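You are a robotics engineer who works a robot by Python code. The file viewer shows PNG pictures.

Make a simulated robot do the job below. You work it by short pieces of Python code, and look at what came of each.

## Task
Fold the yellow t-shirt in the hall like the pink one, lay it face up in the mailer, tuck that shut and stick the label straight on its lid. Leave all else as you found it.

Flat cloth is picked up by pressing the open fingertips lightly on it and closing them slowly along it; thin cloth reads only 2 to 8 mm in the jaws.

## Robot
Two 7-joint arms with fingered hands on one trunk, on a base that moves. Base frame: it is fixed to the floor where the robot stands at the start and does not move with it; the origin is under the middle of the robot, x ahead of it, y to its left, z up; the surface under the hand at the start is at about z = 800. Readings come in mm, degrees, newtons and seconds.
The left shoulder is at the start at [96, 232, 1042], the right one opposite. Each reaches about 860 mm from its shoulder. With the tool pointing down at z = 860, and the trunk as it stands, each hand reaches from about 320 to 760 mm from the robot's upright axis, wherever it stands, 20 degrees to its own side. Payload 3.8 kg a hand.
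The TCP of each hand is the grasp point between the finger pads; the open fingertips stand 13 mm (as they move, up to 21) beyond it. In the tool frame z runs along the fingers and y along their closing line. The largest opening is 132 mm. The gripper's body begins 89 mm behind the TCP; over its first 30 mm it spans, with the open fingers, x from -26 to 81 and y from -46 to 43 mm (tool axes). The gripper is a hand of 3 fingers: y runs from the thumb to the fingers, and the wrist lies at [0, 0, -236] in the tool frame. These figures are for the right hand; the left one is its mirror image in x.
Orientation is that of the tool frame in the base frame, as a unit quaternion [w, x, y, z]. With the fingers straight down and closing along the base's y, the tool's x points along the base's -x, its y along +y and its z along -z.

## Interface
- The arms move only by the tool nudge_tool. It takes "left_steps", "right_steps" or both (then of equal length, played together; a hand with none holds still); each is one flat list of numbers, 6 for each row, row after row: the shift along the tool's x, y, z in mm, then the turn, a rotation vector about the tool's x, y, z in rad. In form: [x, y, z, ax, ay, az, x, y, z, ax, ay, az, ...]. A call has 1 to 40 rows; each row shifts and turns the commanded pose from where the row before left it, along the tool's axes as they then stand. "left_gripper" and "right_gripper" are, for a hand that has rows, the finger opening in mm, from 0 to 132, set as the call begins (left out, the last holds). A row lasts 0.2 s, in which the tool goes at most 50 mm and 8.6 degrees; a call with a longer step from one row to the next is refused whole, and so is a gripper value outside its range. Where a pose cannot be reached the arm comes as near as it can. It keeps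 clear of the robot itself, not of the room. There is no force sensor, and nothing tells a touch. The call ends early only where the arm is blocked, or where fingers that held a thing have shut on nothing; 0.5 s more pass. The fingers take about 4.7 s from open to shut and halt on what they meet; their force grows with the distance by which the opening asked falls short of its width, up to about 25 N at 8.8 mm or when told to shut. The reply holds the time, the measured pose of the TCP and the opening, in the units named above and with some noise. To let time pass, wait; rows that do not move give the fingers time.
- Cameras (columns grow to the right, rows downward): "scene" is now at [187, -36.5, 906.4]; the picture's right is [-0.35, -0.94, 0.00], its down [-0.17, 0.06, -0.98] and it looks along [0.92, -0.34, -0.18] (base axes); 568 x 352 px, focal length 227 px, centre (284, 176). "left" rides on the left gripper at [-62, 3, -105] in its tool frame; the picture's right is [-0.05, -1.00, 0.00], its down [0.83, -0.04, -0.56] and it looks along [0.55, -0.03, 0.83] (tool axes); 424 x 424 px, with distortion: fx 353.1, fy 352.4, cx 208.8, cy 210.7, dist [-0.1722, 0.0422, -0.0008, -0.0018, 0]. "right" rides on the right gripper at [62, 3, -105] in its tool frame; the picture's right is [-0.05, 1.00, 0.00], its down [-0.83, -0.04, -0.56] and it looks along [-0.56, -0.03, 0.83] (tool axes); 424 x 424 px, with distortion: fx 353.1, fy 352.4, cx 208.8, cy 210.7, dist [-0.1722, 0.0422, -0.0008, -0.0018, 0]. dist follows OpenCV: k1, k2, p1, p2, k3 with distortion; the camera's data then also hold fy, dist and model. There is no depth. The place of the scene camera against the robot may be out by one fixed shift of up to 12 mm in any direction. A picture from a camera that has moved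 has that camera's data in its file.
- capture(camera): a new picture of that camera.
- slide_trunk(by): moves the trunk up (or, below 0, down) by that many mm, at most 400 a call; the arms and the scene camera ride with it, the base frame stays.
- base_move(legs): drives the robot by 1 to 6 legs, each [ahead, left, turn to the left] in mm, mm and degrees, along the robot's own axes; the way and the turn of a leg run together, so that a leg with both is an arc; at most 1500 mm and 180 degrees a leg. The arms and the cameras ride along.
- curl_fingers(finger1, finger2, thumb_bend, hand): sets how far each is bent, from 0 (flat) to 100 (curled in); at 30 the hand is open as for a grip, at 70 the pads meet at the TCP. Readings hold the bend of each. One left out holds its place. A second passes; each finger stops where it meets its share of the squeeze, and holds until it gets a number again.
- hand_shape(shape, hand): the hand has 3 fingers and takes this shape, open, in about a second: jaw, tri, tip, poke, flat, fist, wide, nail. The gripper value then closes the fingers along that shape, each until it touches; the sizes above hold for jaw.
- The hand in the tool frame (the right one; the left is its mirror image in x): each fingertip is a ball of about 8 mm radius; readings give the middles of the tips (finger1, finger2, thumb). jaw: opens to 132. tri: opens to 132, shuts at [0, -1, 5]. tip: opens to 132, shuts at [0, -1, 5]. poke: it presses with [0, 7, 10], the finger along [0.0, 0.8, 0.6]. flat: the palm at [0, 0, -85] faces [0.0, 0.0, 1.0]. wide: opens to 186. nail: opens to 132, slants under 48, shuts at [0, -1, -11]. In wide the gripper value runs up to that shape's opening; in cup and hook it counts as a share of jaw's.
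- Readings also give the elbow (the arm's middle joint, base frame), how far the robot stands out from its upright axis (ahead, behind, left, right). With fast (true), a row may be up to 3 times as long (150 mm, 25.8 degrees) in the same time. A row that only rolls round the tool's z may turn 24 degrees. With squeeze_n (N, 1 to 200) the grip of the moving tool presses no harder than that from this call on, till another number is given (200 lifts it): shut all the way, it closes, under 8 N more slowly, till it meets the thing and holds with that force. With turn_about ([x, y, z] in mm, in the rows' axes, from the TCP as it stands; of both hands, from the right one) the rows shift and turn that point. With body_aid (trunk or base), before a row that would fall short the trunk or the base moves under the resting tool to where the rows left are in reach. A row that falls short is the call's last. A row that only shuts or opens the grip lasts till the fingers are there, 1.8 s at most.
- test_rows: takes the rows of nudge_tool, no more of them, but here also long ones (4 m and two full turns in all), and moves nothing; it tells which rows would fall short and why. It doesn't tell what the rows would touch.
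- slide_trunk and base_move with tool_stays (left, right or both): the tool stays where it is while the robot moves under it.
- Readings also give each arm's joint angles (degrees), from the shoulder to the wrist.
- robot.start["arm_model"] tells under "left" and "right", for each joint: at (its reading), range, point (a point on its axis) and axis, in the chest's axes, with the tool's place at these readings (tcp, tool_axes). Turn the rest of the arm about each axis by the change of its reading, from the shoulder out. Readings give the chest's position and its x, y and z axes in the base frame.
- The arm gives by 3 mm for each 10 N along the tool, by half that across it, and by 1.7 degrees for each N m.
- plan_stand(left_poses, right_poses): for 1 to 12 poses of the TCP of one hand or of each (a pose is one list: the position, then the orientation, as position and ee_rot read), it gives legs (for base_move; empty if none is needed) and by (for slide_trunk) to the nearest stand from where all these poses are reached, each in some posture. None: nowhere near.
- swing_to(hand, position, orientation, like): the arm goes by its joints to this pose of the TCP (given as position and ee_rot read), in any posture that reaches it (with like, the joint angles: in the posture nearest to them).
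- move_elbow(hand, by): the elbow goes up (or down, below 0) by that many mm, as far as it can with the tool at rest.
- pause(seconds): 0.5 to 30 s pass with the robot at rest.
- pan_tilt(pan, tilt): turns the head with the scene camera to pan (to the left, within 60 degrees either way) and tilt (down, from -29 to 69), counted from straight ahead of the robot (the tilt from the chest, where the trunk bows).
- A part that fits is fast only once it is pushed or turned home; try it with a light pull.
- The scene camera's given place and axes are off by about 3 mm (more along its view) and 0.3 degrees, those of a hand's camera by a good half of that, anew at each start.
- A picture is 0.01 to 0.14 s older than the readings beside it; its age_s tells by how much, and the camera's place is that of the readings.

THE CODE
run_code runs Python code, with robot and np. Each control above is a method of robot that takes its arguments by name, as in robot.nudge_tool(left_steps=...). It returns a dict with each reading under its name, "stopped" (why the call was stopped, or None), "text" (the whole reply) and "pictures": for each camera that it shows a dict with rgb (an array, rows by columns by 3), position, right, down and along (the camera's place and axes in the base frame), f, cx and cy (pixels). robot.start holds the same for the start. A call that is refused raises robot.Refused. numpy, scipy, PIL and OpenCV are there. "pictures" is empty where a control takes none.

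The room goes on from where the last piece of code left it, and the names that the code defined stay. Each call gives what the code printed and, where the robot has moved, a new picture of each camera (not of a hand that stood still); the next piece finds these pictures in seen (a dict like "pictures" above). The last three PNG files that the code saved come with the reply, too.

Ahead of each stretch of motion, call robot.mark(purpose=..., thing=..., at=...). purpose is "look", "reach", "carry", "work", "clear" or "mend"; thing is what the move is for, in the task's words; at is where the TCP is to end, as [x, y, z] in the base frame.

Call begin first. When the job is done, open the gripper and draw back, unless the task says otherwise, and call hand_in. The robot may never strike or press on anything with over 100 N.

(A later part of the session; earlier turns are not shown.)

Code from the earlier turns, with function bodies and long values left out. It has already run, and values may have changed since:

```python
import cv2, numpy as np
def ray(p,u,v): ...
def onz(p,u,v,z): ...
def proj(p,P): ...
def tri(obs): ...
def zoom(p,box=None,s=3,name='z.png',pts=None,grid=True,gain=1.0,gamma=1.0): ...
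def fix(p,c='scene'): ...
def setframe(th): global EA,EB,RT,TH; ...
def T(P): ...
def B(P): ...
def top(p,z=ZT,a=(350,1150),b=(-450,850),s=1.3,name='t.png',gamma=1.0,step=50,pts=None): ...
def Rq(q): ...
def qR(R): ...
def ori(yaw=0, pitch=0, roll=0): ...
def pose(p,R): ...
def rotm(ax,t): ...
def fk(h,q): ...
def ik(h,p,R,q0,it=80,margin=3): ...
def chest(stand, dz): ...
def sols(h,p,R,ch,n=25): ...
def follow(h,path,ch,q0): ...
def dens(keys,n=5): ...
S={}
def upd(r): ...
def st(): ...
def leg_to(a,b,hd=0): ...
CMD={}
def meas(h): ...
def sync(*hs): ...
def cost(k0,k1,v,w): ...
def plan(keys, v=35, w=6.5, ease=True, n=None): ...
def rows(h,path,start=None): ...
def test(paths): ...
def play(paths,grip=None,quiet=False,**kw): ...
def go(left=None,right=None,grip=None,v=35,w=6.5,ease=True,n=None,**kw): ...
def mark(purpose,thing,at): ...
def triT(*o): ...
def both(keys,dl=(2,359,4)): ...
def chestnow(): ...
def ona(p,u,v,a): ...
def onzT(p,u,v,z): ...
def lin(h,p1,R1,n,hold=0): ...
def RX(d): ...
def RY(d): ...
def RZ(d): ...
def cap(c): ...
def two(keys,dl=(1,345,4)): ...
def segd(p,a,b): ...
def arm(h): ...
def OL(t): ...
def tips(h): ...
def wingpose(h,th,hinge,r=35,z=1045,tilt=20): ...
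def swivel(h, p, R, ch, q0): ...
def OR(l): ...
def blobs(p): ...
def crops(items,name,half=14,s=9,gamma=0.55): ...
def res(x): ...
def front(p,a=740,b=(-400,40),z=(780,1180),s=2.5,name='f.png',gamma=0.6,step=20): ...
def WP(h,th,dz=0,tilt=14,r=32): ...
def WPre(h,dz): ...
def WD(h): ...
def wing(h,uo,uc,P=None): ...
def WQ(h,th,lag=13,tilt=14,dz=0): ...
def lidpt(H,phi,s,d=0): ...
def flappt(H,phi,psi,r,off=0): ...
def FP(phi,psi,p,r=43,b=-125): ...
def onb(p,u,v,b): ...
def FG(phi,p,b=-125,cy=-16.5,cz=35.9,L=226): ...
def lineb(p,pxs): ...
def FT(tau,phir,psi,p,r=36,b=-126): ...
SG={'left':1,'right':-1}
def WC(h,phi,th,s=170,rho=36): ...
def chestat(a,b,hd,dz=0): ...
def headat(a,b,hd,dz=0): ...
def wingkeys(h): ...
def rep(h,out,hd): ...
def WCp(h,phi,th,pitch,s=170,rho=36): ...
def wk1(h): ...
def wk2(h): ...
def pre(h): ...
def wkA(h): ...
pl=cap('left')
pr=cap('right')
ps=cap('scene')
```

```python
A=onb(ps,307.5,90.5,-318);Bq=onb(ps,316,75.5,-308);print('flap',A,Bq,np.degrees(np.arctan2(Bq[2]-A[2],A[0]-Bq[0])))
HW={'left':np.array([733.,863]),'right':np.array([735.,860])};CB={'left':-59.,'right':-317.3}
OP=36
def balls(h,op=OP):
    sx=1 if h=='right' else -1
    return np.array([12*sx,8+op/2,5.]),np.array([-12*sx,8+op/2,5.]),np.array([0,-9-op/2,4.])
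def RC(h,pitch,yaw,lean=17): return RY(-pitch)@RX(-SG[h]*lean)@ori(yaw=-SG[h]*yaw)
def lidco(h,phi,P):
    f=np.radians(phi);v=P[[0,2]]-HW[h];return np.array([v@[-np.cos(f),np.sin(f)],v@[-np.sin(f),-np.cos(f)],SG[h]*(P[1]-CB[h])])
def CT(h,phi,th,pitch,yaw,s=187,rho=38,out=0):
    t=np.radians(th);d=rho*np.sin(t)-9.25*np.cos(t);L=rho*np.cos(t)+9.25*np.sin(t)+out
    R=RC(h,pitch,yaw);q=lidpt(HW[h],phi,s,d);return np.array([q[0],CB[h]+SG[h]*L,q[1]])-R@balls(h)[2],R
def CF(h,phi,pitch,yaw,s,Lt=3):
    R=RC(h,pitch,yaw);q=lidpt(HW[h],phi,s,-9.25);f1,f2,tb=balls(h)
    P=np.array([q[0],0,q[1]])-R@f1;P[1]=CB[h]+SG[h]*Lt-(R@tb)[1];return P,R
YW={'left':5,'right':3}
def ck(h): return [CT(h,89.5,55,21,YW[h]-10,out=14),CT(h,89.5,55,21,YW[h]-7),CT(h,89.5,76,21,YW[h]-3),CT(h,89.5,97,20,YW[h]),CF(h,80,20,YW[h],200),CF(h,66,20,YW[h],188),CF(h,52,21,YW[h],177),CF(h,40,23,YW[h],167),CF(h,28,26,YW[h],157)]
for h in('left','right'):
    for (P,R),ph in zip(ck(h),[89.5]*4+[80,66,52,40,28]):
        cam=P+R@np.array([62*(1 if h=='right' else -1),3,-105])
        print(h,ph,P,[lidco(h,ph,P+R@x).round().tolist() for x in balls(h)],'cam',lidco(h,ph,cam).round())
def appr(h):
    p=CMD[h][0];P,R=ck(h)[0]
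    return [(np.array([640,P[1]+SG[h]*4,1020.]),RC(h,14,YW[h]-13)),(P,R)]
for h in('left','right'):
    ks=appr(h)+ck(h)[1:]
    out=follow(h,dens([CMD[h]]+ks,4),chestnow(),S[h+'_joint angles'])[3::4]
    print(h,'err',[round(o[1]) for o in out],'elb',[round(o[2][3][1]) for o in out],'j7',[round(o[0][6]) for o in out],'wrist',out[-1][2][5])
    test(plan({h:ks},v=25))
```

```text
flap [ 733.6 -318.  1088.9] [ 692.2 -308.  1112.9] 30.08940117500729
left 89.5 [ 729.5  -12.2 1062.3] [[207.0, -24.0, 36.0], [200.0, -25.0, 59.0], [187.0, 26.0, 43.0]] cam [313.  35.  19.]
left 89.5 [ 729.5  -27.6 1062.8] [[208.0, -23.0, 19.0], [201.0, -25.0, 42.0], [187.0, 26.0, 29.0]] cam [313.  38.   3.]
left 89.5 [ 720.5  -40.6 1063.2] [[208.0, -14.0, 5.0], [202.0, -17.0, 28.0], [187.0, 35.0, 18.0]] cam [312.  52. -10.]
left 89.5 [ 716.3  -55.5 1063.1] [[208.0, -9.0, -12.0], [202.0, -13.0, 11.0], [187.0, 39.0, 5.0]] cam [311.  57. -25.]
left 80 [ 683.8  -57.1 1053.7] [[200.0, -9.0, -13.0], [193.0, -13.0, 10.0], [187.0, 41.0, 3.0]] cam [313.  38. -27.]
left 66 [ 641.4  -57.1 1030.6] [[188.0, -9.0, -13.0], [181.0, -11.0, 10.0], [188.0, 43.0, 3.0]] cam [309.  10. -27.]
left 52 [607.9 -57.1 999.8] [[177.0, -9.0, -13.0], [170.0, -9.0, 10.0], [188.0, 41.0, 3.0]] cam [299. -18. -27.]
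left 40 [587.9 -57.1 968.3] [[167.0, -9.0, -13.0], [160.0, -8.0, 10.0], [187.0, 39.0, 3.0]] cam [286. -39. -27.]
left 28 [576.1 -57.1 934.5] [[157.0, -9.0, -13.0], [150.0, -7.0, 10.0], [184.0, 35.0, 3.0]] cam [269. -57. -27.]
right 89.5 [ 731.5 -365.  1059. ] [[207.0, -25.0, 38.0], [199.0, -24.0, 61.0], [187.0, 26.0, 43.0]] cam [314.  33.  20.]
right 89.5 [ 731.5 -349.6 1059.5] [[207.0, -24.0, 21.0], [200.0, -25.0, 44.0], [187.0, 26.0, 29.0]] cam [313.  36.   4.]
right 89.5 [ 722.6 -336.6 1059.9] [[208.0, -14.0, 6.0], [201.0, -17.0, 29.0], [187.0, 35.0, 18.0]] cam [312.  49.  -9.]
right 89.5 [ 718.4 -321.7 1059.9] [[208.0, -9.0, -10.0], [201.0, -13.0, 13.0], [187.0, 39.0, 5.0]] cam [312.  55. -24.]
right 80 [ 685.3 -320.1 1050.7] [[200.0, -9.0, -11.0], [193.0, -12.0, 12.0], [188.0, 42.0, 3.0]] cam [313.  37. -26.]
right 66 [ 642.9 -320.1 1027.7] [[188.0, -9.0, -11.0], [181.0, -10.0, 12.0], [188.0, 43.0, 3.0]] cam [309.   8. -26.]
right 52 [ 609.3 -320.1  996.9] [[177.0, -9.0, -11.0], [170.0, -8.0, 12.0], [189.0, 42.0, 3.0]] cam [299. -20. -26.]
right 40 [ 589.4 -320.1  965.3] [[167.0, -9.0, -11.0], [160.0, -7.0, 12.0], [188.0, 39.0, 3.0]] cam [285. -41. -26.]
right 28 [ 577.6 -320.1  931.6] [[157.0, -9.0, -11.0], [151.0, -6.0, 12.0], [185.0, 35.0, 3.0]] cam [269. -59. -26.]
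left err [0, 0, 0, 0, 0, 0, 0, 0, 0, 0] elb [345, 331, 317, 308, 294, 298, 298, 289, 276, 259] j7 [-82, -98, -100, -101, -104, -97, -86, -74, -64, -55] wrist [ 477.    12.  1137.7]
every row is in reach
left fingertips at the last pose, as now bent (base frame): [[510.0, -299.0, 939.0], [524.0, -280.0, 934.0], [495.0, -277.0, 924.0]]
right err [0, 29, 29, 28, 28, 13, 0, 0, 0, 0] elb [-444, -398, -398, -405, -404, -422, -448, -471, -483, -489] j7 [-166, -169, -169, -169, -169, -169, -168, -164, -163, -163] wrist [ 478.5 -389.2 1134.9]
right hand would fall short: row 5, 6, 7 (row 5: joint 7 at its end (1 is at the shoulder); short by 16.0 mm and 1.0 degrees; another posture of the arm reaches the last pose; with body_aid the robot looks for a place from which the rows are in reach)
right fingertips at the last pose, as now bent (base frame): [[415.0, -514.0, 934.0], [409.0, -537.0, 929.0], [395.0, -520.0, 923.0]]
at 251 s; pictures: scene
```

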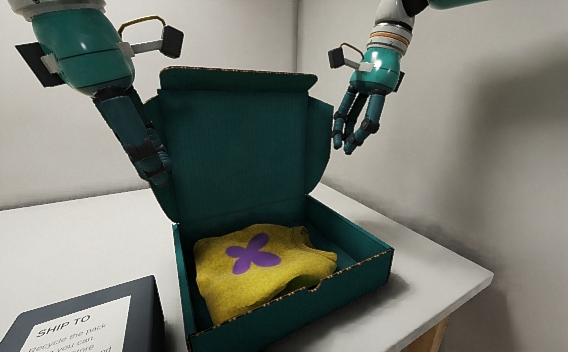

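```python
def cb(h,op=OP):  # (ball behind the lid, ball on the wing, third)
    f1,f2,tb=balls(h,op)
    return (f1,tb,f2) if h=='left' else (tb,f2,f1)
def RC(h,pitch,dy=0,lean=None):
    if h=='left': return RY(-pitch)@RX(-(lean or 17))@ori(yaw=-5-dy)
    return RY(-pitch)@RX(lean or 12)@ori(yaw=-152+dy)
def CT(h,phi,th,pitch,dy=0,s=187,rho=38,out=0):
    t=np.radians(th);d=rho*np.sin(t)-9.25*np.cos(t);L=rho*np.cos(t)+9.25*np.sin(t)+out
    R=RC(h,pitch,dy);q=lidpt(HW[h],phi,s,d);return np.array([q[0],CB[h]+SG[h]*L,q[1]])-R@cb(h)[1],R
def CF(h,phi,pitch,s,Lt=3,dy=0):
    R=RC(h,pitch,dy);q=lidpt(HW[h],phi,s,-9.25);bl,bw,_=cb(h)
    P=np.array([q[0],0,q[1]])-R@bl;P[1]=CB[h]+SG[h]*Lt-(R@bw)[1];return P,R
def ck(h): return [CT(h,89.5,55,21,0,out=14),CT(h,89.5,55,21),CT(h,89.5,76,21),CT(h,89.5,98,20),CF(h,80,19,200),CF(h,66,18,188),CF(h,52,19,177),CF(h,40,21,167),CF(h,28,24,157)]
for h in('left','right'):
    for (P,R),ph in zip(ck(h),[89.5]*4+[80,66,52,40,28]):
        cam=P+R@np.array([62*(1 if h=='right' else -1),3,-105])
        print(h,ph,P,[lidco(h,ph,P+R@x).round().tolist() for x in cb(h)],'cam',lidco(h,ph,cam).round())
AP={'left':[(np.array([622,-15,1012.]),RC('left',10,-7)),(np.array([665,-2,1040.]),RC('left',17,-3)),ck('left')[0]],
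    'right':[(np.array([628,-372,1010.]),RY(-6)@RX(6)@ori(yaw=-60)),(np.array([668,-385,1040.]),RY(-14)@RX(6)@ori(yaw=-125)),ck('right')[0]]}
for h in('left','right'):
    ks=AP[h]+ck(h)[1:]
    out=follow(h,dens([CMD[h]]+ks,4),chestnow(),S[h+'_joint angles'])[3::4]
    print(h,'err',[round(o[1]) for o in out],'elb',[round(o[2][3][1]) for o in out],'j7',[round(o[0][6]) for o in out],'j4',[round(o[0][3]) for o in out],'wrist',out[-1][2][5])
    test(plan({h:ks},v=30,w=8))
```

```text
left 89.5 [ 729.   -16.7 1063.6] [[209.0, -21.0, 27.0], [187.0, 26.0, 43.0], [203.0, -26.0, 50.0]] cam [311.  46.  14.]
left 89.5 [ 729.   -30.7 1063.6] [[209.0, -21.0, 13.0], [187.0, 26.0, 29.0], [203.0, -26.0, 36.0]] cam [311.  46.  -0.]
left 89.5 [ 720.2  -41.9 1063.5] [[209.0, -12.0, 2.0], [187.0, 35.0, 18.0], [203.0, -17.0, 25.0]] cam [311.  55. -12.]
left 89.5 [ 716.2  -56.2 1063.1] [[208.0, -9.0, -12.0], [187.0, 39.0, 4.0], [202.0, -13.0, 11.0]] cam [311.  57. -26.]
left 80 [ 683.7  -57.1 1054.1] [[200.0, -9.0, -13.0], [188.0, 41.0, 3.0], [193.0, -12.0, 10.0]] cam [313.  36. -27.]
left 66 [ 641.2  -57.1 1031.4] [[188.0, -9.0, -13.0], [190.0, 43.0, 3.0], [181.0, -11.0, 10.0]] cam [309.   5. -27.]
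left 52 [ 607.6  -57.1 1000.7] [[177.0, -9.0, -13.0], [190.0, 41.0, 3.0], [170.0, -9.0, 10.0]] cam [299. -22. -27.]
left 40 [587.6 -57.1 969.1] [[167.0, -9.0, -13.0], [189.0, 38.0, 3.0], [160.0, -8.0, 10.0]] cam [284. -43. -27.]
left 28 [575.8 -57.1 935.3] [[157.0, -9.0, -13.0], [186.0, 34.0, 3.0], [150.0, -7.0, 10.0]] cam [268. -61. -27.]
right 89.5 [ 732.4 -360.1 1061.9] [[209.0, -22.0, 30.0], [187.0, 26.0, 43.0], [187.0, 14.0, 64.0]] cam [296.   8. 120.]
right 89.5 [ 732.4 -346.1 1061.9] [[209.0, -22.0, 16.0], [187.0, 26.0, 29.0], [187.0, 14.0, 50.0]] cam [296.   8. 106.]
right 89.5 [ 723.6 -334.9 1061.8] [[209.0, -13.0, 4.0], [187.0, 35.0, 18.0], [187.0, 23.0, 39.0]] cam [296.  17.  94.]
right 89.5 [ 719.5 -320.6 1061.3] [[208.0, -9.0, -10.0], [187.0, 39.0, 4.0], [187.0, 27.0, 25.0]] cam [296.  19.  80.]
right 80 [ 686.4 -319.8 1052. ] [[200.0, -9.0, -11.0], [188.0, 42.0, 3.0], [185.0, 30.0, 24.0]] cam [292.   3.  79.]
right 66 [ 643.9 -319.8 1029.4] [[188.0, -9.0, -11.0], [190.0, 43.0, 3.0], [184.0, 33.0, 24.0]] cam [280. -22.  79.]
right 52 [ 610.4 -319.8  998.6] [[177.0, -9.0, -11.0], [190.0, 42.0, 3.0], [183.0, 32.0, 24.0]] cam [263. -42.  79.]
right 40 [ 590.3 -319.8  967.1] [[167.0, -9.0, -11.0], [189.0, 39.0, 3.0], [180.0, 31.0, 24.0]] cam [246. -56.  79.]
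right 28 [ 578.4 -319.8  933.3] [[157.0, -9.0, -11.0], [186.0, 34.0, 3.0], [176.0, 28.0, 24.0]] cam [228. -68.  79.]
left err [0, 0, 0, 0, 0, 0, 0, 0, 0, 0, 0] elb [339, 351, 328, 315, 307, 294, 298, 299, 292, 279, 263] j7 [-88, -95, -107, -107, -104, -104, -98, -88, -77, -66, -58] j4 [116, 113, 100, 99, 99, 97, 104, 112, 120, 124, 127] wrist [ 483.8   12.  1141.8]
every row is in reach
left fingertips at the last pose, as now bent (base frame): [[510.0, -299.0, 939.0], [524.0, -280.0, 934.0], [494.0, -277.0, 926.0]]
right err [0, 0, 0, 0, 0, 0, 0, 0, 0, 0, 0] elb [-424, -414, -355, -359, -376, -376, -410, -443, -466, -479, -488] j7 [-110, -50, -36, -33, -27, -24, -18, -11, -7, -3, 0] j4 [61, 55, 30, 34, 43, 46, 61, 76, 88, 95, 100] wrist [ 484.3 -369.  1144.6]
every row is in reach
right fingertips at the last pose, as now bent (base frame): [[398.0, -537.0, 925.0], [395.0, -513.0, 925.0], [414.0, -522.0, 935.0]]
at 251 s; pictures: scene
```

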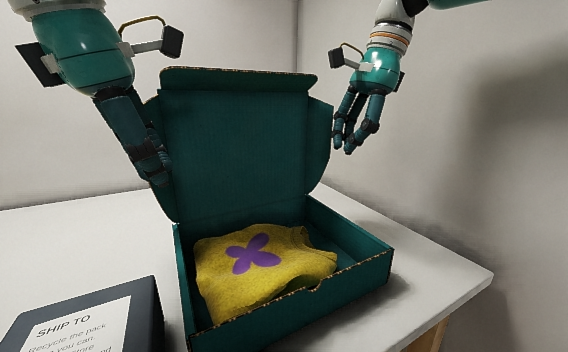

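```python
def CF(h,phi,pitch,s,Lt=3,dy=0,lean=None):
    R=RC(h,pitch,dy,lean);q=lidpt(HW[h],phi,s,-9.25);bl,bw,_=cb(h)
    P=np.array([q[0],0,q[1]])-R@bl;P[1]=CB[h]+SG[h]*Lt-(R@bw)[1];return P,R
def ck(h):
    pp,ln={'left':([19,18,19,21,24],[17]*5),'right':([18,15,13,12,12],[11,8,6,4,3])}[h]
    return [CT(h,89.5,55,21,0,out=14),CT(h,89.5,55,21),CT(h,89.5,76,21),CT(h,89.5,98,20)]+[CF(h,f,p,s,lean=l) for f,p,s,l in zip([80,66,52,40,28],pp,[200,188,176,164,152],ln)]
h='right';ks=AP[h]+ck(h)[1:]
out=follow(h,dens([CMD[h]]+ks,4),chestnow(),S[h+'_joint angles'])[3::4]
print('elb',[round(o[2][3][1]) for o in out])
for (P,R),ph in zip(ck(h)[4:],[80,66,52,40,28]): print(ph,[lidco(h,ph,P+R@x).round().tolist() for x in cb(h)])
mark('reach','mailer side wings and lid',AP['left'][-1][0])
go(left=AP['left'],right=AP['right'],v=30,w=8.2,grip={'left':OP,'right':OP})
pl=cap('left');pr=cap('right');ps=cap('scene')
zoom(pl,None,2,'b.png',gamma=0.6);zoom(pr,None,2,'c.png',gamma=0.6)
```

```text
elb [-424, -414, -355, -359, -376, -376, -406, -430, -446, -452, -456]
80 [[200.0, -9.0, -11.0], [189.0, 42.0, 3.0], [187.0, 30.0, 24.0]]
66 [[188.0, -9.0, -11.0], [193.0, 43.0, 3.0], [189.0, 32.0, 24.0]]
52 [[176.0, -9.0, -11.0], [196.0, 39.0, 3.0], [189.0, 30.0, 24.0]]
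40 [[164.0, -9.0, -11.0], [195.0, 33.0, 3.0], [187.0, 25.0, 24.0]]
28 [[152.0, -9.0, -11.0], [191.0, 26.0, 3.0], [182.0, 19.0, 24.0]]
left [ 728.6  -16.9 1063.7] z [0.34, -0.29, -0.89] y [0.92, -0.09, 0.38] w 36.3 elb [ 540.5  326.6 1322.1] q [111.4, 65.7, -96.8, 99.7, -86.2, 57.4, -107.9]
right [ 731.2 -360.1 1062.5] z [0.35, 0.21, -0.91] y [-0.79, -0.46, -0.41] w 35.5 elb [ 356.2 -355.5 1245. ] q [100.5, 34.1, -76.4, 30.0, -70.2, 76.1, -36.3]
base [141.3  30.4] -21.8 trunk [-481.0, 0.0] t 255.3 stopped None
left err [-0.5 -0.2  0.1] 0.2 tips [[-12.2, 26.0, 4.9], [11.6, 26.5, 4.9], [-0.2, -27.2, 4.4]]
right err [-1.1  0.   0.6] 0.3 tips [[12.2, 25.8, 5.3], [-11.8, 26.3, 4.7], [-0.1, -27.1, 3.4]]
at 255 s; pictures: scene, right, left, b.png, c.png
```

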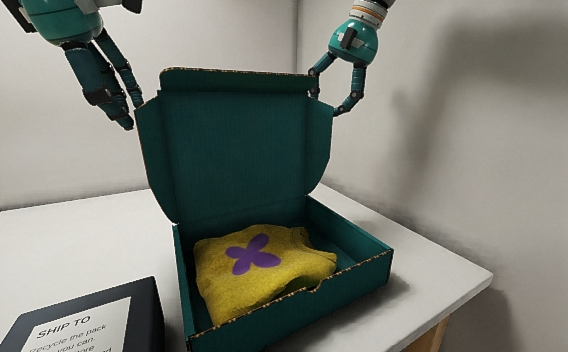

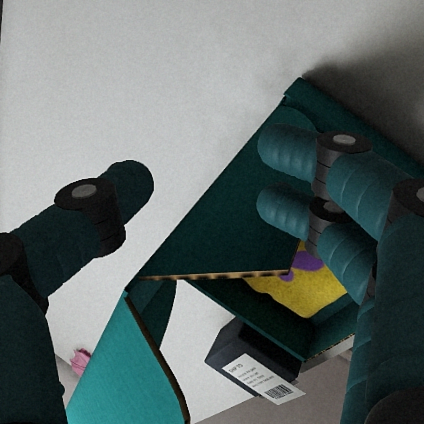

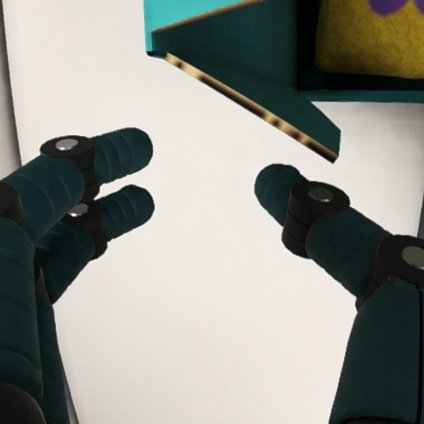

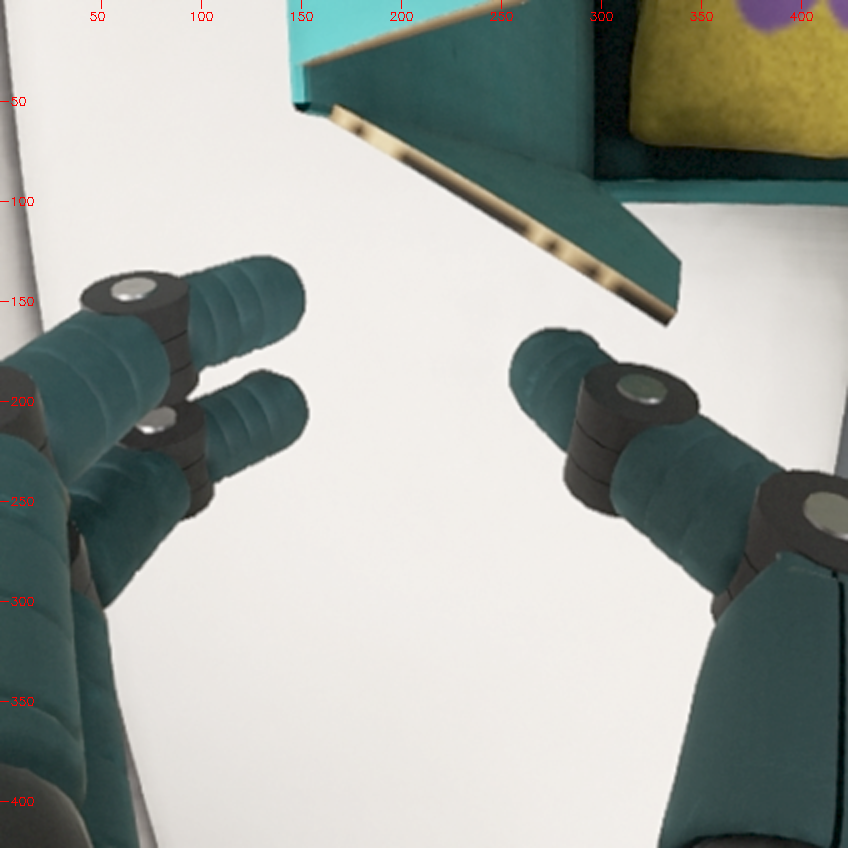

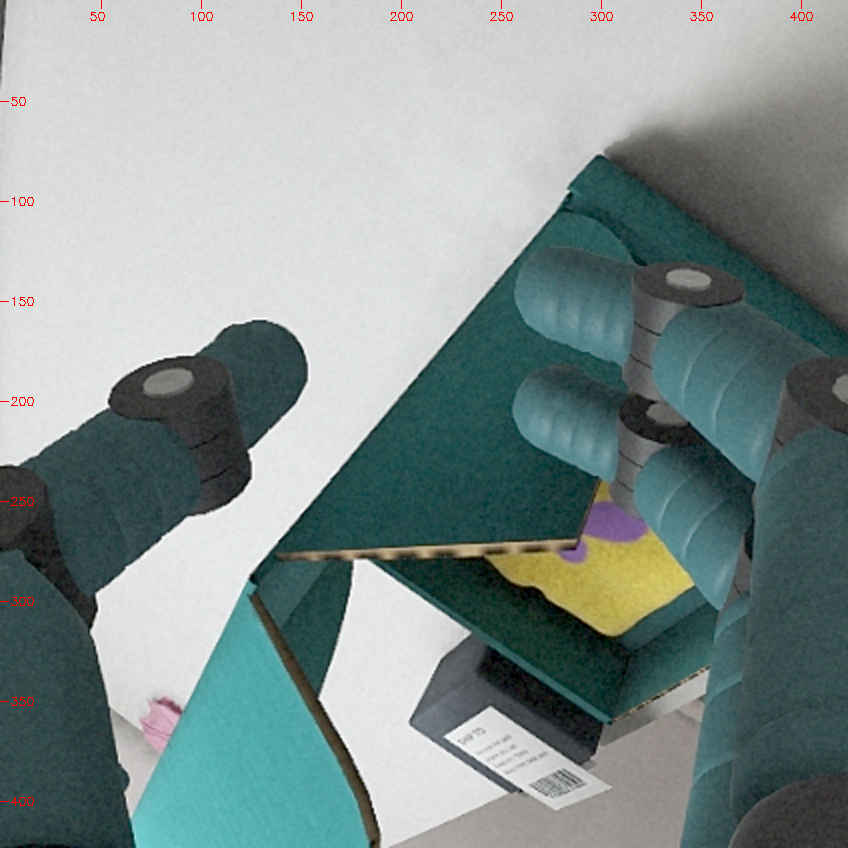

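```python
print('L ear',onzT(pl,150,53,1091),'crease top',onzT(pl,166,55,1083),'tip',onzT(pl,336,159,1062),'hinge',onzT(pl,298,89,863))
print('R ear',onzT(pr,126,288,1088),'crease top',onzT(pr,138,277,1080),'tip',onzT(pr,288,271,1059),'hinge',onzT(pr,284,100,860),'corner',onzT(pr,283,93,860))
print('tri R ear',triT((ps,307.5,90.5),(pr,126,288)),'tip',triT((ps,333,105.5),(pr,288,271)))
print('tri L ear',triT((ps,157,89),(pl,150,53)),'tip',triT((ps,134,109),(pl,336,159)))
```

```text
L ear [ 731.   -59.6 1091. ] crease top [ 730.7  -59.9 1083. ] tip [ 686.2  -29.1 1062. ] hinge [724.  -58.2 863. ]
R ear [ 735.9 -318.  1088. ] crease top [ 735.3 -316.7 1080. ] tip [ 689.8 -347.2 1059. ] hinge [ 736.6 -325.7  860. ] corner [ 740.7 -330.4  860. ]
tri R ear (array([ 735.8, -320.2, 1089.9]), [0.6, 0.6]) tip (array([ 690.8, -350.4, 1062.3]), [0.2, 0.2])
tri L ear (array([ 731.6,  -55.4, 1089.3]), [4.4, 4.4]) tip (array([ 685.9,  -24.9, 1061.9]), [4.2, 4.2])
at 255 s; pictures: none, as the robot has not moved
```

```python
HW={'left':np.array([733.,863]),'right':np.array([737.5,860])};CB={'left':-59.7,'right':-318.7}
K={h:ck(h) for h in('left','right')}
mark('work','mailer side wings and lid',K['left'][5][0])
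go(left=K['left'][1:6],right=K['right'][1:6],v=[10,8,8,12,14])
pl=cap('left');pr=cap('right');ps=cap('scene')
zoom(ps,(100,60,450,352),3,'a.png',gamma=0.6)
zoom(pl,None,2,'b.png',gamma=0.6);zoom(pr,None,2,'c.png',gamma=0.6)
```

```text
left [ 640.2  -57.3 1032.3] z [0.3, -0.29, -0.91] y [0.94, -0.08, 0.33] w 36.6 elb [ 544.9  299.1 1326.9] q [113.5, 60.8, -98.3, 112.5, -92.6, 56.7, -87.9]
right [ 645.  -320.8 1031.8] z [0.26, 0.14, -0.96] y [-0.84, -0.46, -0.29] w 34.8 elb [ 294.6 -429.1 1263.1] q [100.2, 51.6, -83.3, 73.3, -74.5, 70.7, -9.4]
base [141.3  30.4] -21.8 trunk [-481.0, 0.0] t 258.5 stopped None
left err [-0.9  0.5  0.9] 0.2 tips [[-12.2, 26.0, 4.9], [11.6, 26.5, 4.9], [-0.2, -27.2, 4.4]]
right err [-0.9 -0.   0.3] 0.1 tips [[12.2, 25.8, 5.3], [-11.3, 24.9, 6.4], [-0.1, -27.1, 3.4]]
at 258 s; pictures: scene, right, left, a.png, b.png, c.png
```

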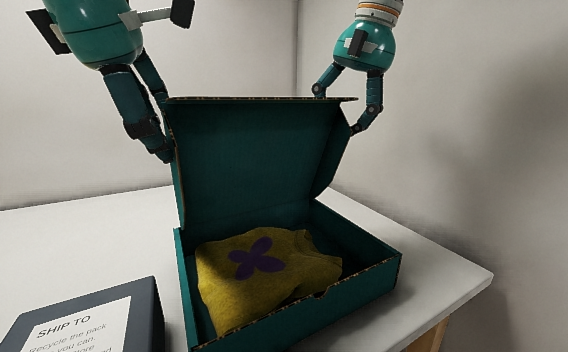

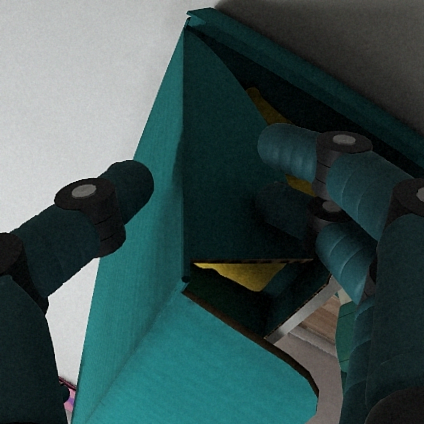

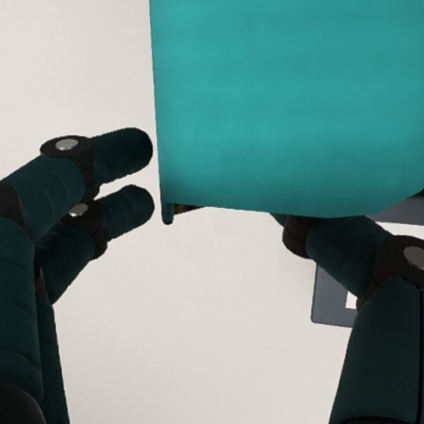

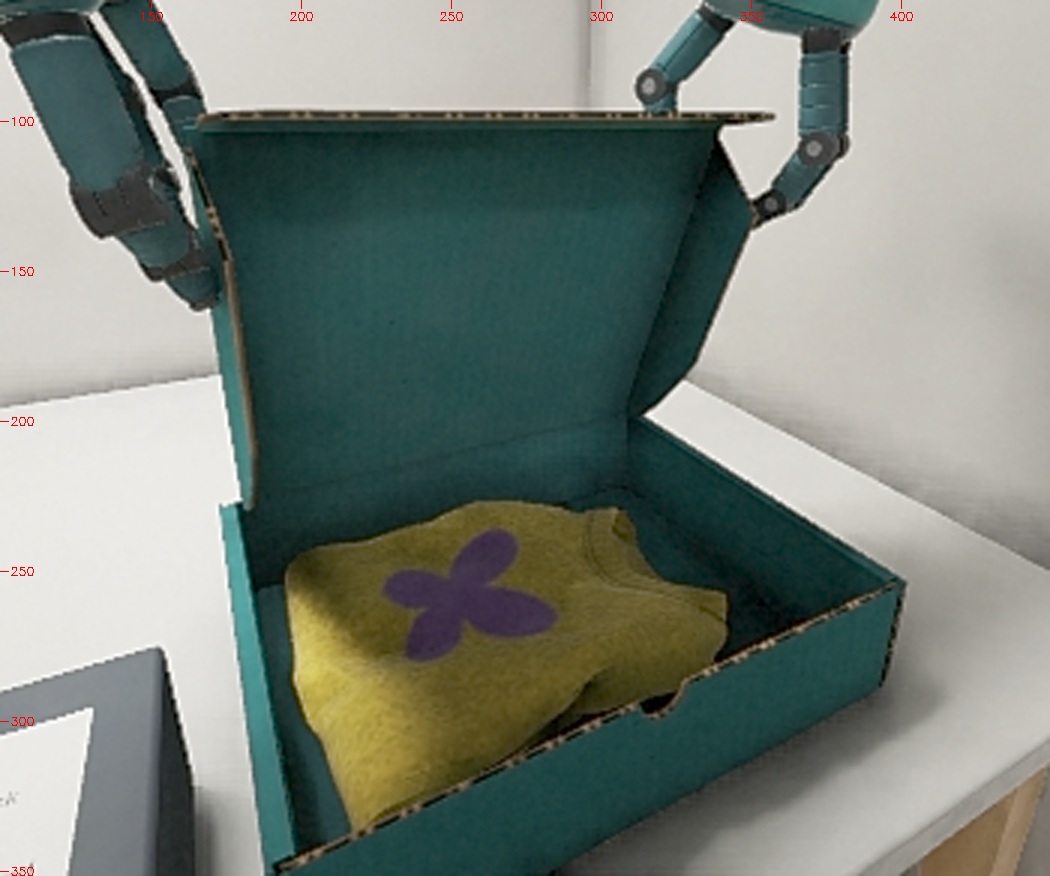

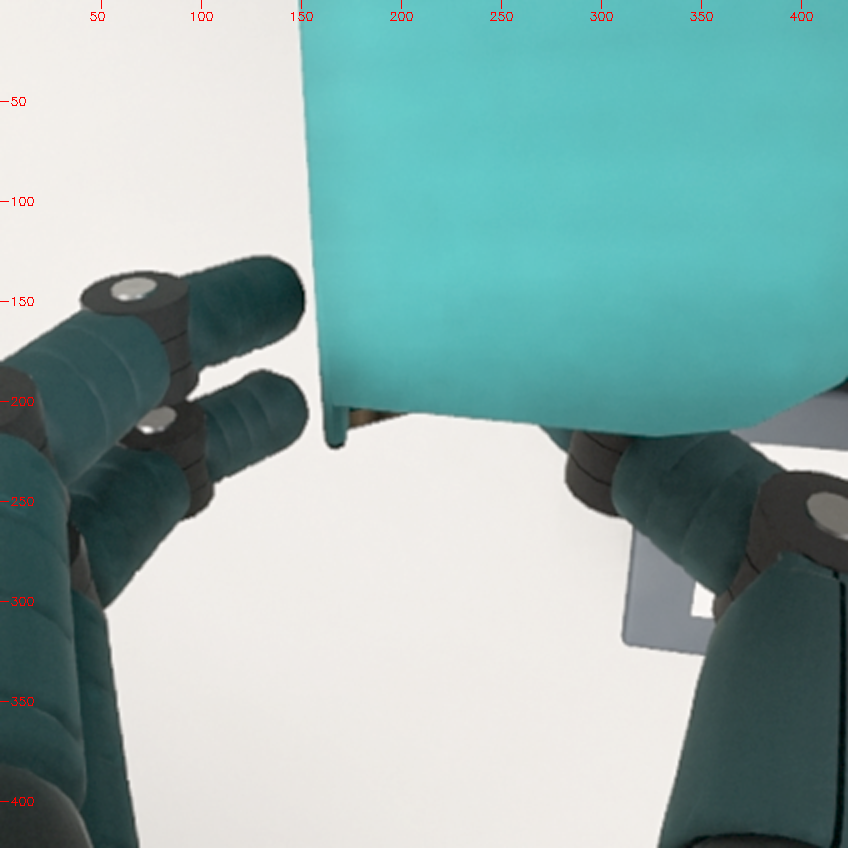

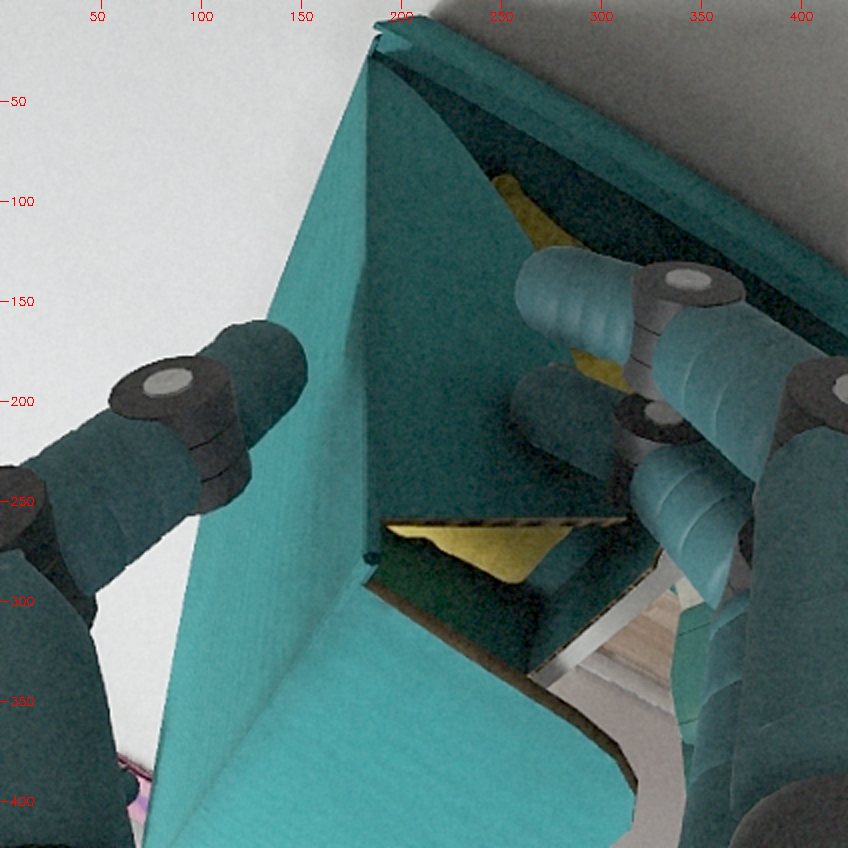

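```python
print('FR',onzT(ps,401.5,253.5,860),'BR',onzT(ps,313,199,860),'BL',onzT(ps,173,228.5,860),'FL',onzT(ps,188,349,860))
print('R corner',onzT(pr,186,12,860),'R hinge',onzT(pr,185,25,860))
E=triT((ps,339,103),(pr,186,279));print('R ear',E)
W=triT((ps,352,132),(pr,312,260));print('R wing tip',W)
print('L ear',onb(pl,167,221,-59.7))
for h in('left','right'):print(h,tips(h))
```

```text
FR [ 490.6 -331.4  860. ] BR [ 708.2 -325.3  860. ] BL [720.3 -39.  860. ] FL [492.7 -39.9 860. ]
R corner [ 727.9 -330.3  860. ] R hinge [ 724.7 -321.3  860. ]
R ear (array([ 637.1, -317.5, 1068.1]), [1.1, 1.1])
R wing tip (array([ 595.8, -312.8, 1024.7]), [0.9, 0.9])
L ear [ 636.3  -59.7 1071.9]
left [[ 664.   -72.5 1039.6]
 [ 668.6  -49.9 1033.8]
 [ 616.   -56.4 1019.3]]
right [[ 630.7 -342.7 1019.2]
 [ 620.4 -321.6 1018.3]
 [ 668.5 -307.7 1036.5]]
at 258 s; pictures: none, as the robot has not moved
```

```python
HW={'left':np.array([720.,863]),'right':np.array([722.5,860])};CB={'left':-59.7,'right':-318.2}
def CW(h,phi,pitch,lean,s,d,Lt=3):
    R=RC(h,pitch,0,lean);q=lidpt(HW[h],phi,s,d);bl,bw,_=cb(h)
    P=np.array([q[0],CB[h]+SG[h]*Lt,q[1]])-R@bw
    df=lidco(h,phi,P+R@bl)[1]
    if df>-9.25:
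        q=lidpt(HW[h],phi,s,d-(df+9.25));P=np.array([q[0],CB[h]+SG[h]*Lt,q[1]])-R@bw
    return P,R
for h in('left','right'):
    P,R=CMD[h];print(h,[lidco(h,67.8,P+R@x).round(1).tolist() for x in cb(h)])
PH=[57,46,36,26]
K={'left':[CW('left',f,p,17,183,36) for f,p in zip(PH,[21,25,29,32])],
   'right':[CW('right',f,p,l,184,34.5) for f,p,l in zip(PH,[16,17,18,18],[6,3,1,0.01])]}
for h in K:
    for (P,R),ph in zip(K[h],PH): print(h,ph,P,[lidco(h,ph,P+R@x).round().tolist() for x in cb(h)])
    out=follow(h,dens([CMD[h]]+K[h],4),chestnow(),S[h+'_joint angles'])[3::4]
    print(h,'err',[round(o[1]) for o in out],'elb',[round(o[2][3][1]) for o in out],'wrist',out[-1][2][5],np.linalg.norm(out[-1][2][5]-headat(141.3,30.4,-21.8)))
test(plan(K,v=15))
```

```text
left [[183.3, -15.4, -13.1], [183.2, 36.5, 3.0], [176.2, -17.0, 9.7]]
right [[182.5, -17.2, -10.5], [186.1, 35.2, 3.5], [181.8, 24.4, 24.5]]
left 57 [ 613.6  -57.8 1010.7] [[176.0, -15.0, -13.0], [183.0, 36.0, 3.0], [169.0, -16.0, 10.0]]
left 46 [589.5 -57.8 985.1] [[170.0, -14.0, -13.0], [183.0, 36.0, 3.0], [163.0, -14.0, 10.0]]
left 36 [572.1 -57.8 958.4] [[165.0, -13.0, -13.0], [183.0, 36.0, 3.0], [157.0, -11.0, 10.0]]
left 26 [560.2 -57.8 928.9] [[159.0, -10.0, -13.0], [183.0, 36.0, 3.0], [152.0, -8.0, 10.0]]
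left err [0, 0, 0, 0] elb [292, 277, 256, 236] wrist [ 440.3   11.4 1120.6] 136.90807050274032
right 57 [ 619.4 -320.1 1008.3] [[171.0, -16.0, -11.0], [184.0, 34.0, 3.0], [179.0, 24.0, 24.0]]
right 46 [ 595.7 -319.9  981.6] [[162.0, -13.0, -11.0], [184.0, 34.0, 3.0], [178.0, 25.0, 24.0]]
right 36 [ 579.4 -319.7  954.3] [[154.0, -9.0, -11.0], [184.0, 34.0, 3.0], [177.0, 25.0, 24.0]]
right 26 [ 570.5 -319.6  929.2] [[147.0, -9.0, -11.0], [184.0, 28.0, 3.0], [176.0, 20.0, 24.0]]
right err [0, 0, 0, 0] elb [-446, -457, -464, -466] wrist [ 497.5 -319.7 1154.1] 326.7773006465452
every row is in reach
left fingertips at the last pose, as now bent (base frame): [[504.0, -298.0, 942.0], [518.0, -279.0, 937.0], [472.0, -267.0, 911.0]]
right fingertips at the last pose, as now bent (base frame): [[373.0, -535.0, 919.0], [373.0, -512.0, 915.0], [423.0, -518.0, 933.0]]
at 258 s; pictures: scene
```

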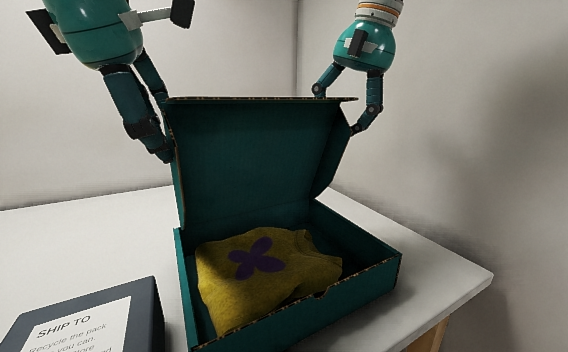

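```python
K['left']=[CW('left',f,p,17,183,36) for f,p in zip(PH,[20,23,25,27])]
K['right']=[CW('right',f,p,l,184,34.5) for f,p,l in zip(PH,[16,17,17,17],[6,3,1,0.01])]
mark('work','mailer side wings and lid',K['left'][-1][0])
go(left=K['left'],right=K['right'],v=14)
pl=cap('left');pr=cap('right');ps=cap('scene')
zoom(ps,(100,100,450,352),3,'a.png',gamma=0.6)
zoom(pl,None,2,'b.png',gamma=0.6);zoom(pr,None,2,'c.png',gamma=0.6)
```

```text
left [560.7 -57.5 929.9] z [0.44, -0.29, -0.85] y [0.87, -0.09, 0.48] w 35.5 elb [ 568.6  250.3 1275. ] q [105.0, 50.4, -104.1, 130.2, -129.3, 64.5, -51.8]
right [ 570.  -320.1  929.2] z [0.3, 0.01, -0.95] y [-0.84, -0.47, -0.27] w 36.3 elb [ 252.  -467.2 1240.1] q [93.8, 60.3, -90.9, 100.6, -95.5, 58.9, 13.0]
base [141.3  30.4] -21.8 trunk [-481.0, 0.0] t 261.4 stopped None
left err [-1.6  0.3  1.4] 0.4 tips [[-12.2, 26.0, 4.9], [11.8, 23.3, 3.6], [0.2, -26.2, 4.1]]
right err [-1.1 -0.5 -0.1] 0.6 tips [[12.2, 25.8, 5.3], [-12.6, 27.5, 5.5], [-0.1, -27.1, 3.4]]
at 261 s; pictures: scene, right, left, a.png, b.png, c.png
```

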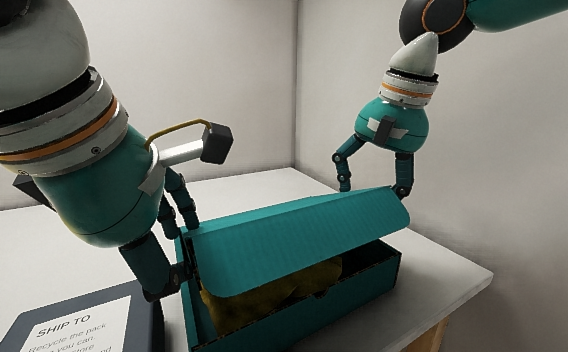

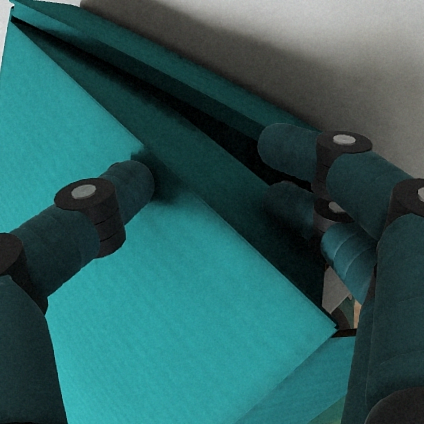

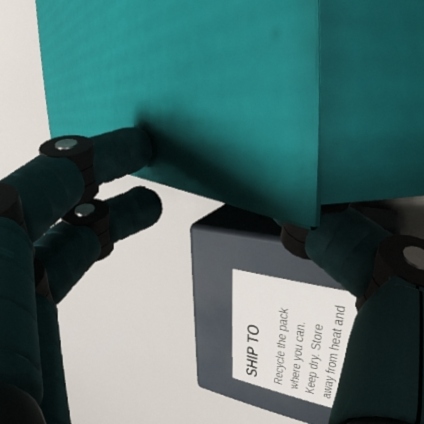

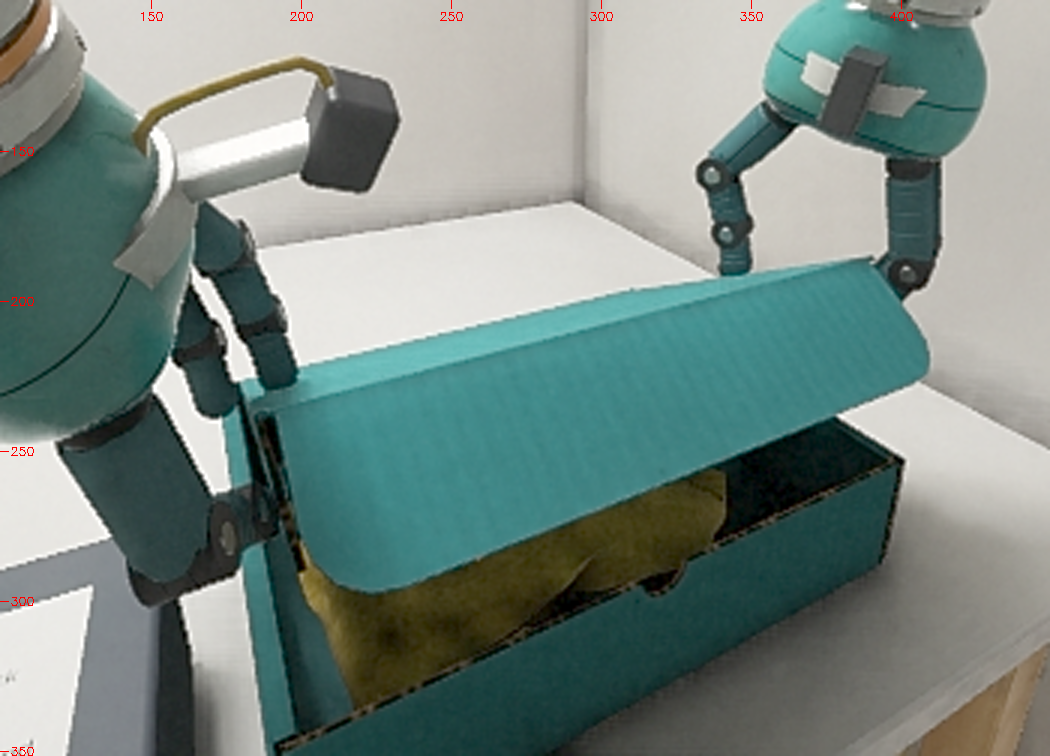

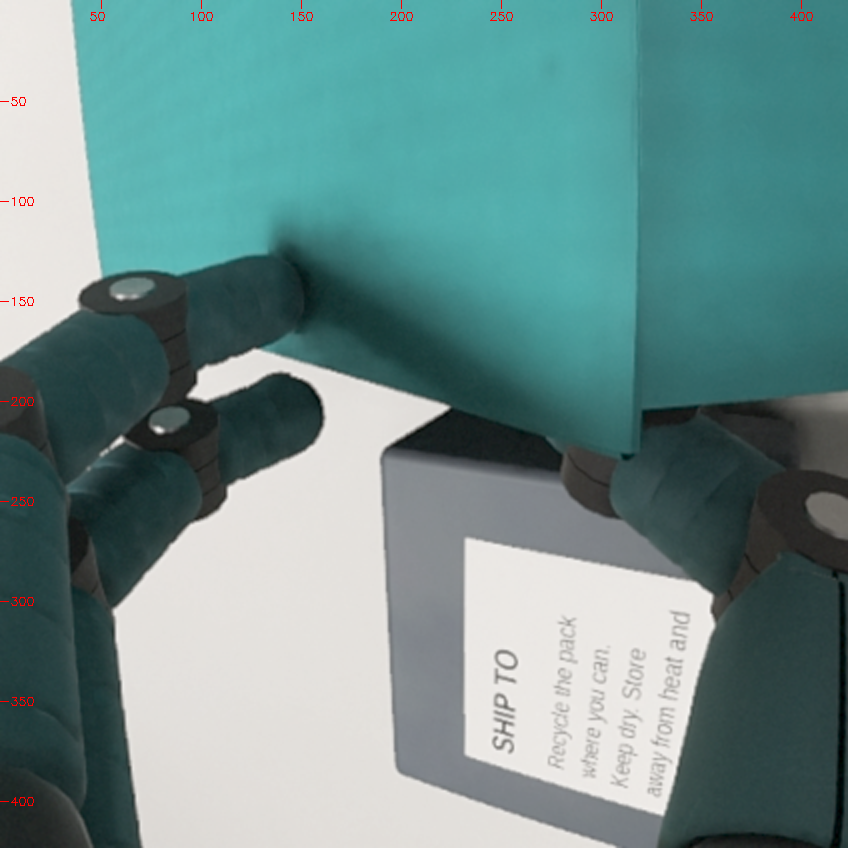

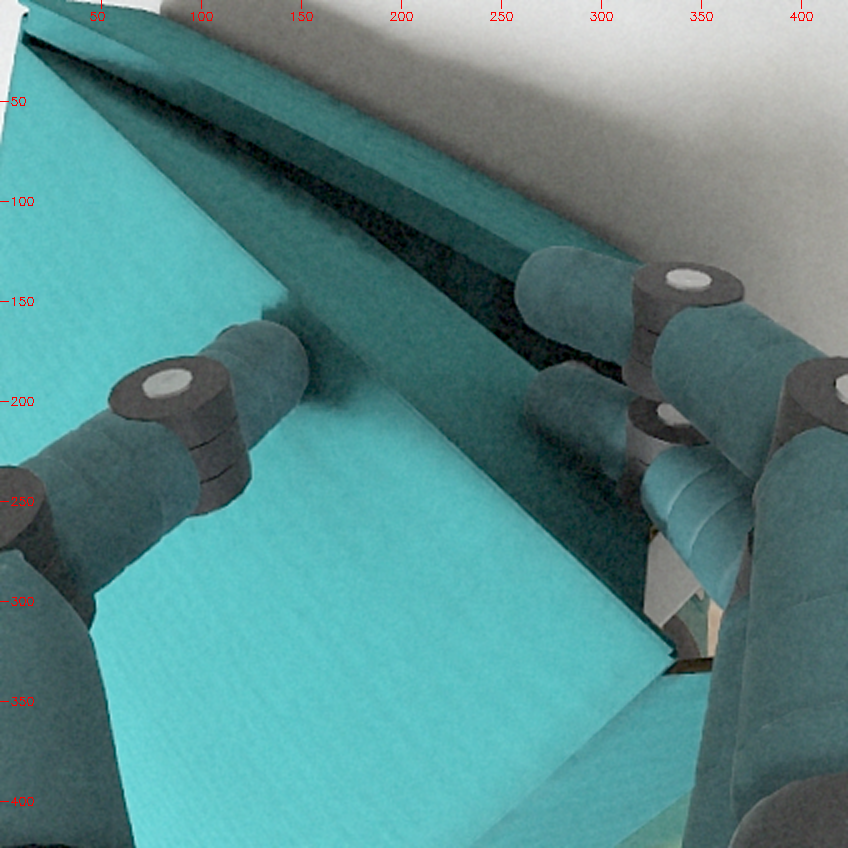

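```python
E=triT((ps,389.5,186),(pr,336,326));print('R ear',E,np.degrees(np.arctan2(E[0][2]-860,722.5-E[0][0])))
print('FR',onzT(ps,401.5,253.5,860),'notch',onzT(ps,313,296,860),onzT(ps,328,289,860),'R corner',onzT(pr,9,2,860))
print('flap tip',onb(ps,407,227,-303),'L ear',onb(pl,313,228,-59.7))
HR=np.array([722.5,860])
def VG(phi,psi,r=30,b=-186,w=53.3,lift=0,off=9.25):
    F=flappt(HR,phi,psi,r,off)
    f=np.radians(phi);v=F-HR;sF=v@[-np.cos(f),np.sin(f)];dF=v@[-np.sin(f),-np.cos(f)]
    dd=dF+9.25+lift;st_=sF-np.sqrt(w*w-dd*dd);Tb=lidpt(HR,phi,st_,-9.25-lift)
    u=Tb-F;p=np.degrees(np.arctan2(u[1],u[0]))-1
    R=RY(-p)@ori(yaw=180)
    return np.array([F[0],b,F[1]])-R@np.array([0,26,5.]),R,p,st_
for a in [(26,56),(24,80),(21,108),(16,108),(11.5,106)]:
    P,R,p,s_=VG(*a);print(a,P,round(p),round(s_),P-236*R[:,2])
V0=VG(26,56)[:2]
kr=[(CMD['right'][0]+np.array([-2,-13,12]),CMD['right'][1]),(np.array([556,-322,985.]),RY(-10)@ori(yaw=-162)),(np.array([520,-225,995.]),RY(-8)@ori(yaw=-176)),(V0[0]+np.array([-2,0,14]),V0[1]),V0]
ks=kr+[VG(*a)[:2] for a in[(24,80),(21,108),(16,108),(11.5,106)]]
out=follow('right',dens([CMD['right']]+ks,4),chestnow(),S['right_joint angles'])[3::4]
print('err',[round(o[1]) for o in out],'elb',[round(o[2][3][1]) for o in out],'head',[round(np.linalg.norm(o[2][5]-headat(141.3,30.4,-21.8))) for o in out],'q',out[-1][0])
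test(plan({'right':ks},v=25))
```

```text
R ear (array([ 517.3, -317.8,  958.6]), [0.1, 0.1]) 25.654704536562228
FR [ 489.8 -330.7  860. ] notch [ 487.6 -173.3  860. ] [ 487.6 -194.9  860. ] R corner [ 729.4 -325.9  860. ]
flap tip [ 473.3 -303.   921.2] L ear [517.8 -59.7 961.1]
(26, 56) [ 513.2 -186.   960.2] 6 207 [ 489.  -186.  1194.9]
(24, 80) [ 513.6 -186.   945.9] 19 203 [ 435.8 -186.  1168.7]
(21, 108) [ 520.5 -186.   928.4] 28 192 [ 410.8 -186.  1137.4]
(16, 108) [ 515.3 -186.   910.5] 33 192 [ 387.8 -186.  1109.1]
(11.5, 106) [ 510.9 -186.   894.3] 37 193 [ 368.3 -186.  1082.4]
err [0, 0, 0, 0, 0, 0, 0, 0, 0] elb [-470, -459, -434, -413, -412, -430, -437, -443, -448] head [342, 358, 281, 247, 241, 196, 169, 151, 140] q [  89.2   52.   -97.7  130.8 -146.1   65.7   94.4]
every row is in reach
right fingertips at the last pose, as now bent (base frame): [[373.0, -378.0, 874.0], [382.0, -356.0, 872.0], [416.0, -384.0, 907.0]]
at 261 s; pictures: scene
```

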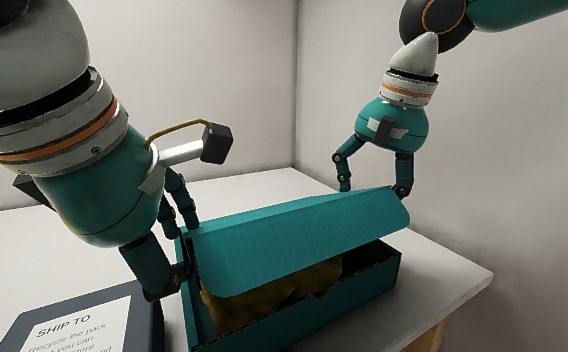

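```python
BV=-192
V0=VG(25.7,60,b=BV)[:2]
kr=[(CMD['right'][0]+np.array([-2,-13,12]),CMD['right'][1]),(np.array([556,-322,985.]),RY(-10)@ori(yaw=-162)),(np.array([522,-228,995.]),RY(-8)@ori(yaw=-176)),(V0[0]+np.array([-2,0,14]),V0[1]),V0]
P,R=CMD['left'];f1=cb('left')[0];R2=RC('left',27,-13,17);P2=P+R@f1-R2@f1
print([lidco('left',25.7,P2+R2@x).round(1).tolist() for x in cb('left')])
mark('reach','mailer front flap',V0[0])
go(left=[(P2,R2)]*5,right=kr,v=[9,22,28,22,10])
pl=cap('left');pr=cap('right');ps=cap('scene')
zoom(ps,(100,100,450,352),3,'a.png',gamma=0.6)
zoom(pr,None,2,'c.png',gamma=0.6)
```

```text
[[154.9, -10.1, -13.1], [187.4, 33.2, -8.5], [151.4, -3.2, 9.6]]
STOPPED stopped in row 10 (right hand): the arm was blocked; the commanded pose is now the measured one
time_s: 263.7
left_position: [492.1, -261.2, 921.0]
left_ee_rot: [0.285, 0.813, 0.508, -0.011]
left_gripper_width: 36.6
left_shape: jaw
left_bend: [58.0, 62.0, 59.0]
left_fingertips: [[-12.0, 28.2, 4.8], [12.4, 21.7, 4.9], [-0.5, -26.3, 3.7]]
left_joint angles: [101.4, 53.4, -104.1, 133.9, -135.5, 65.1, -42.9]
left_elbow: [630.8, 21.1, 1260.9]
right_position: [373.9, -476.1, 999.6]
right_ee_rot: [0.022, -0.629, 0.774, -0.071]
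right_gripper_width: 37.7
right_shape: jaw
right_bend: [62.0, 54.0, 60.0]
right_fingertips: [[12.5, 21.3, 3.6], [-12.1, 35.0, 4.8], [0.2, -23.5, 3.5]]
right_joint angles: [103.4, 59.7, -89.0, 103.6, -83.5, 73.7, 31.3]
right_elbow: [57.9, -517.9, 1284.0]
left joints allow a turn about the tool's z of: [180.0, -280.0]
right joints allow a turn about the tool's z of: [140.0, -200.0]
trunk travel left (down, up): [-481.0, 1.0]
robot x, y, heading: [141.7, -28.5, -45.3]
stands out: [540.0, 280.0, 460.0, 480.0]
chest position: [129.6, -16.7, 1182.7]
chest axes: [[0.698, -0.7049, -0.1265], [0.7107, 0.7035, 0.0012], [0.0881, -0.0907, 0.992]]
head pan, tilt: [-5.9, 18.9]
stopped in row 10 (right hand): the arm was blocked; the commanded pose is now the measured one
left [555.4 -43.3 921. ] z [0.44, -0.33, -0.84] y [0.89, 0.04, 0.45] w 36.6 elb [ 570.1  270.9 1260.9] q [101.4, 53.4, -104.1, 133.9, -135.5, 65.1, -42.9]
right [ 532.7 -287.5  999.6] z [0.15, -0.03, -0.99] y [-0.97, -0.2, -0.14] w 37.7 elb [ 259.6 -451.9 1284. ] q [103.4, 59.7, -89.0, 103.6, -83.5, 73.7, 31.3]
base [141.3  30.4] -21.8 trunk [-481.0, 1.0] t 263.7 stopped stopped in row 10 (right hand): the arm was blocked; the commanded pose is now the measured one
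left err [0. 0. 0.] 0.0 tips [[-12.0, 28.2, 4.8], [12.4, 21.7, 4.9], [-0.5, -26.3, 3.7]]
right err [0. 0. 0.] 0.0 tips [[12.5, 21.3, 3.6], [-12.1, 35.0, 4.8], [0.2, -23.5, 3.5]]
at 264 s; pictures: scene, right, left, a.png, c.png
```

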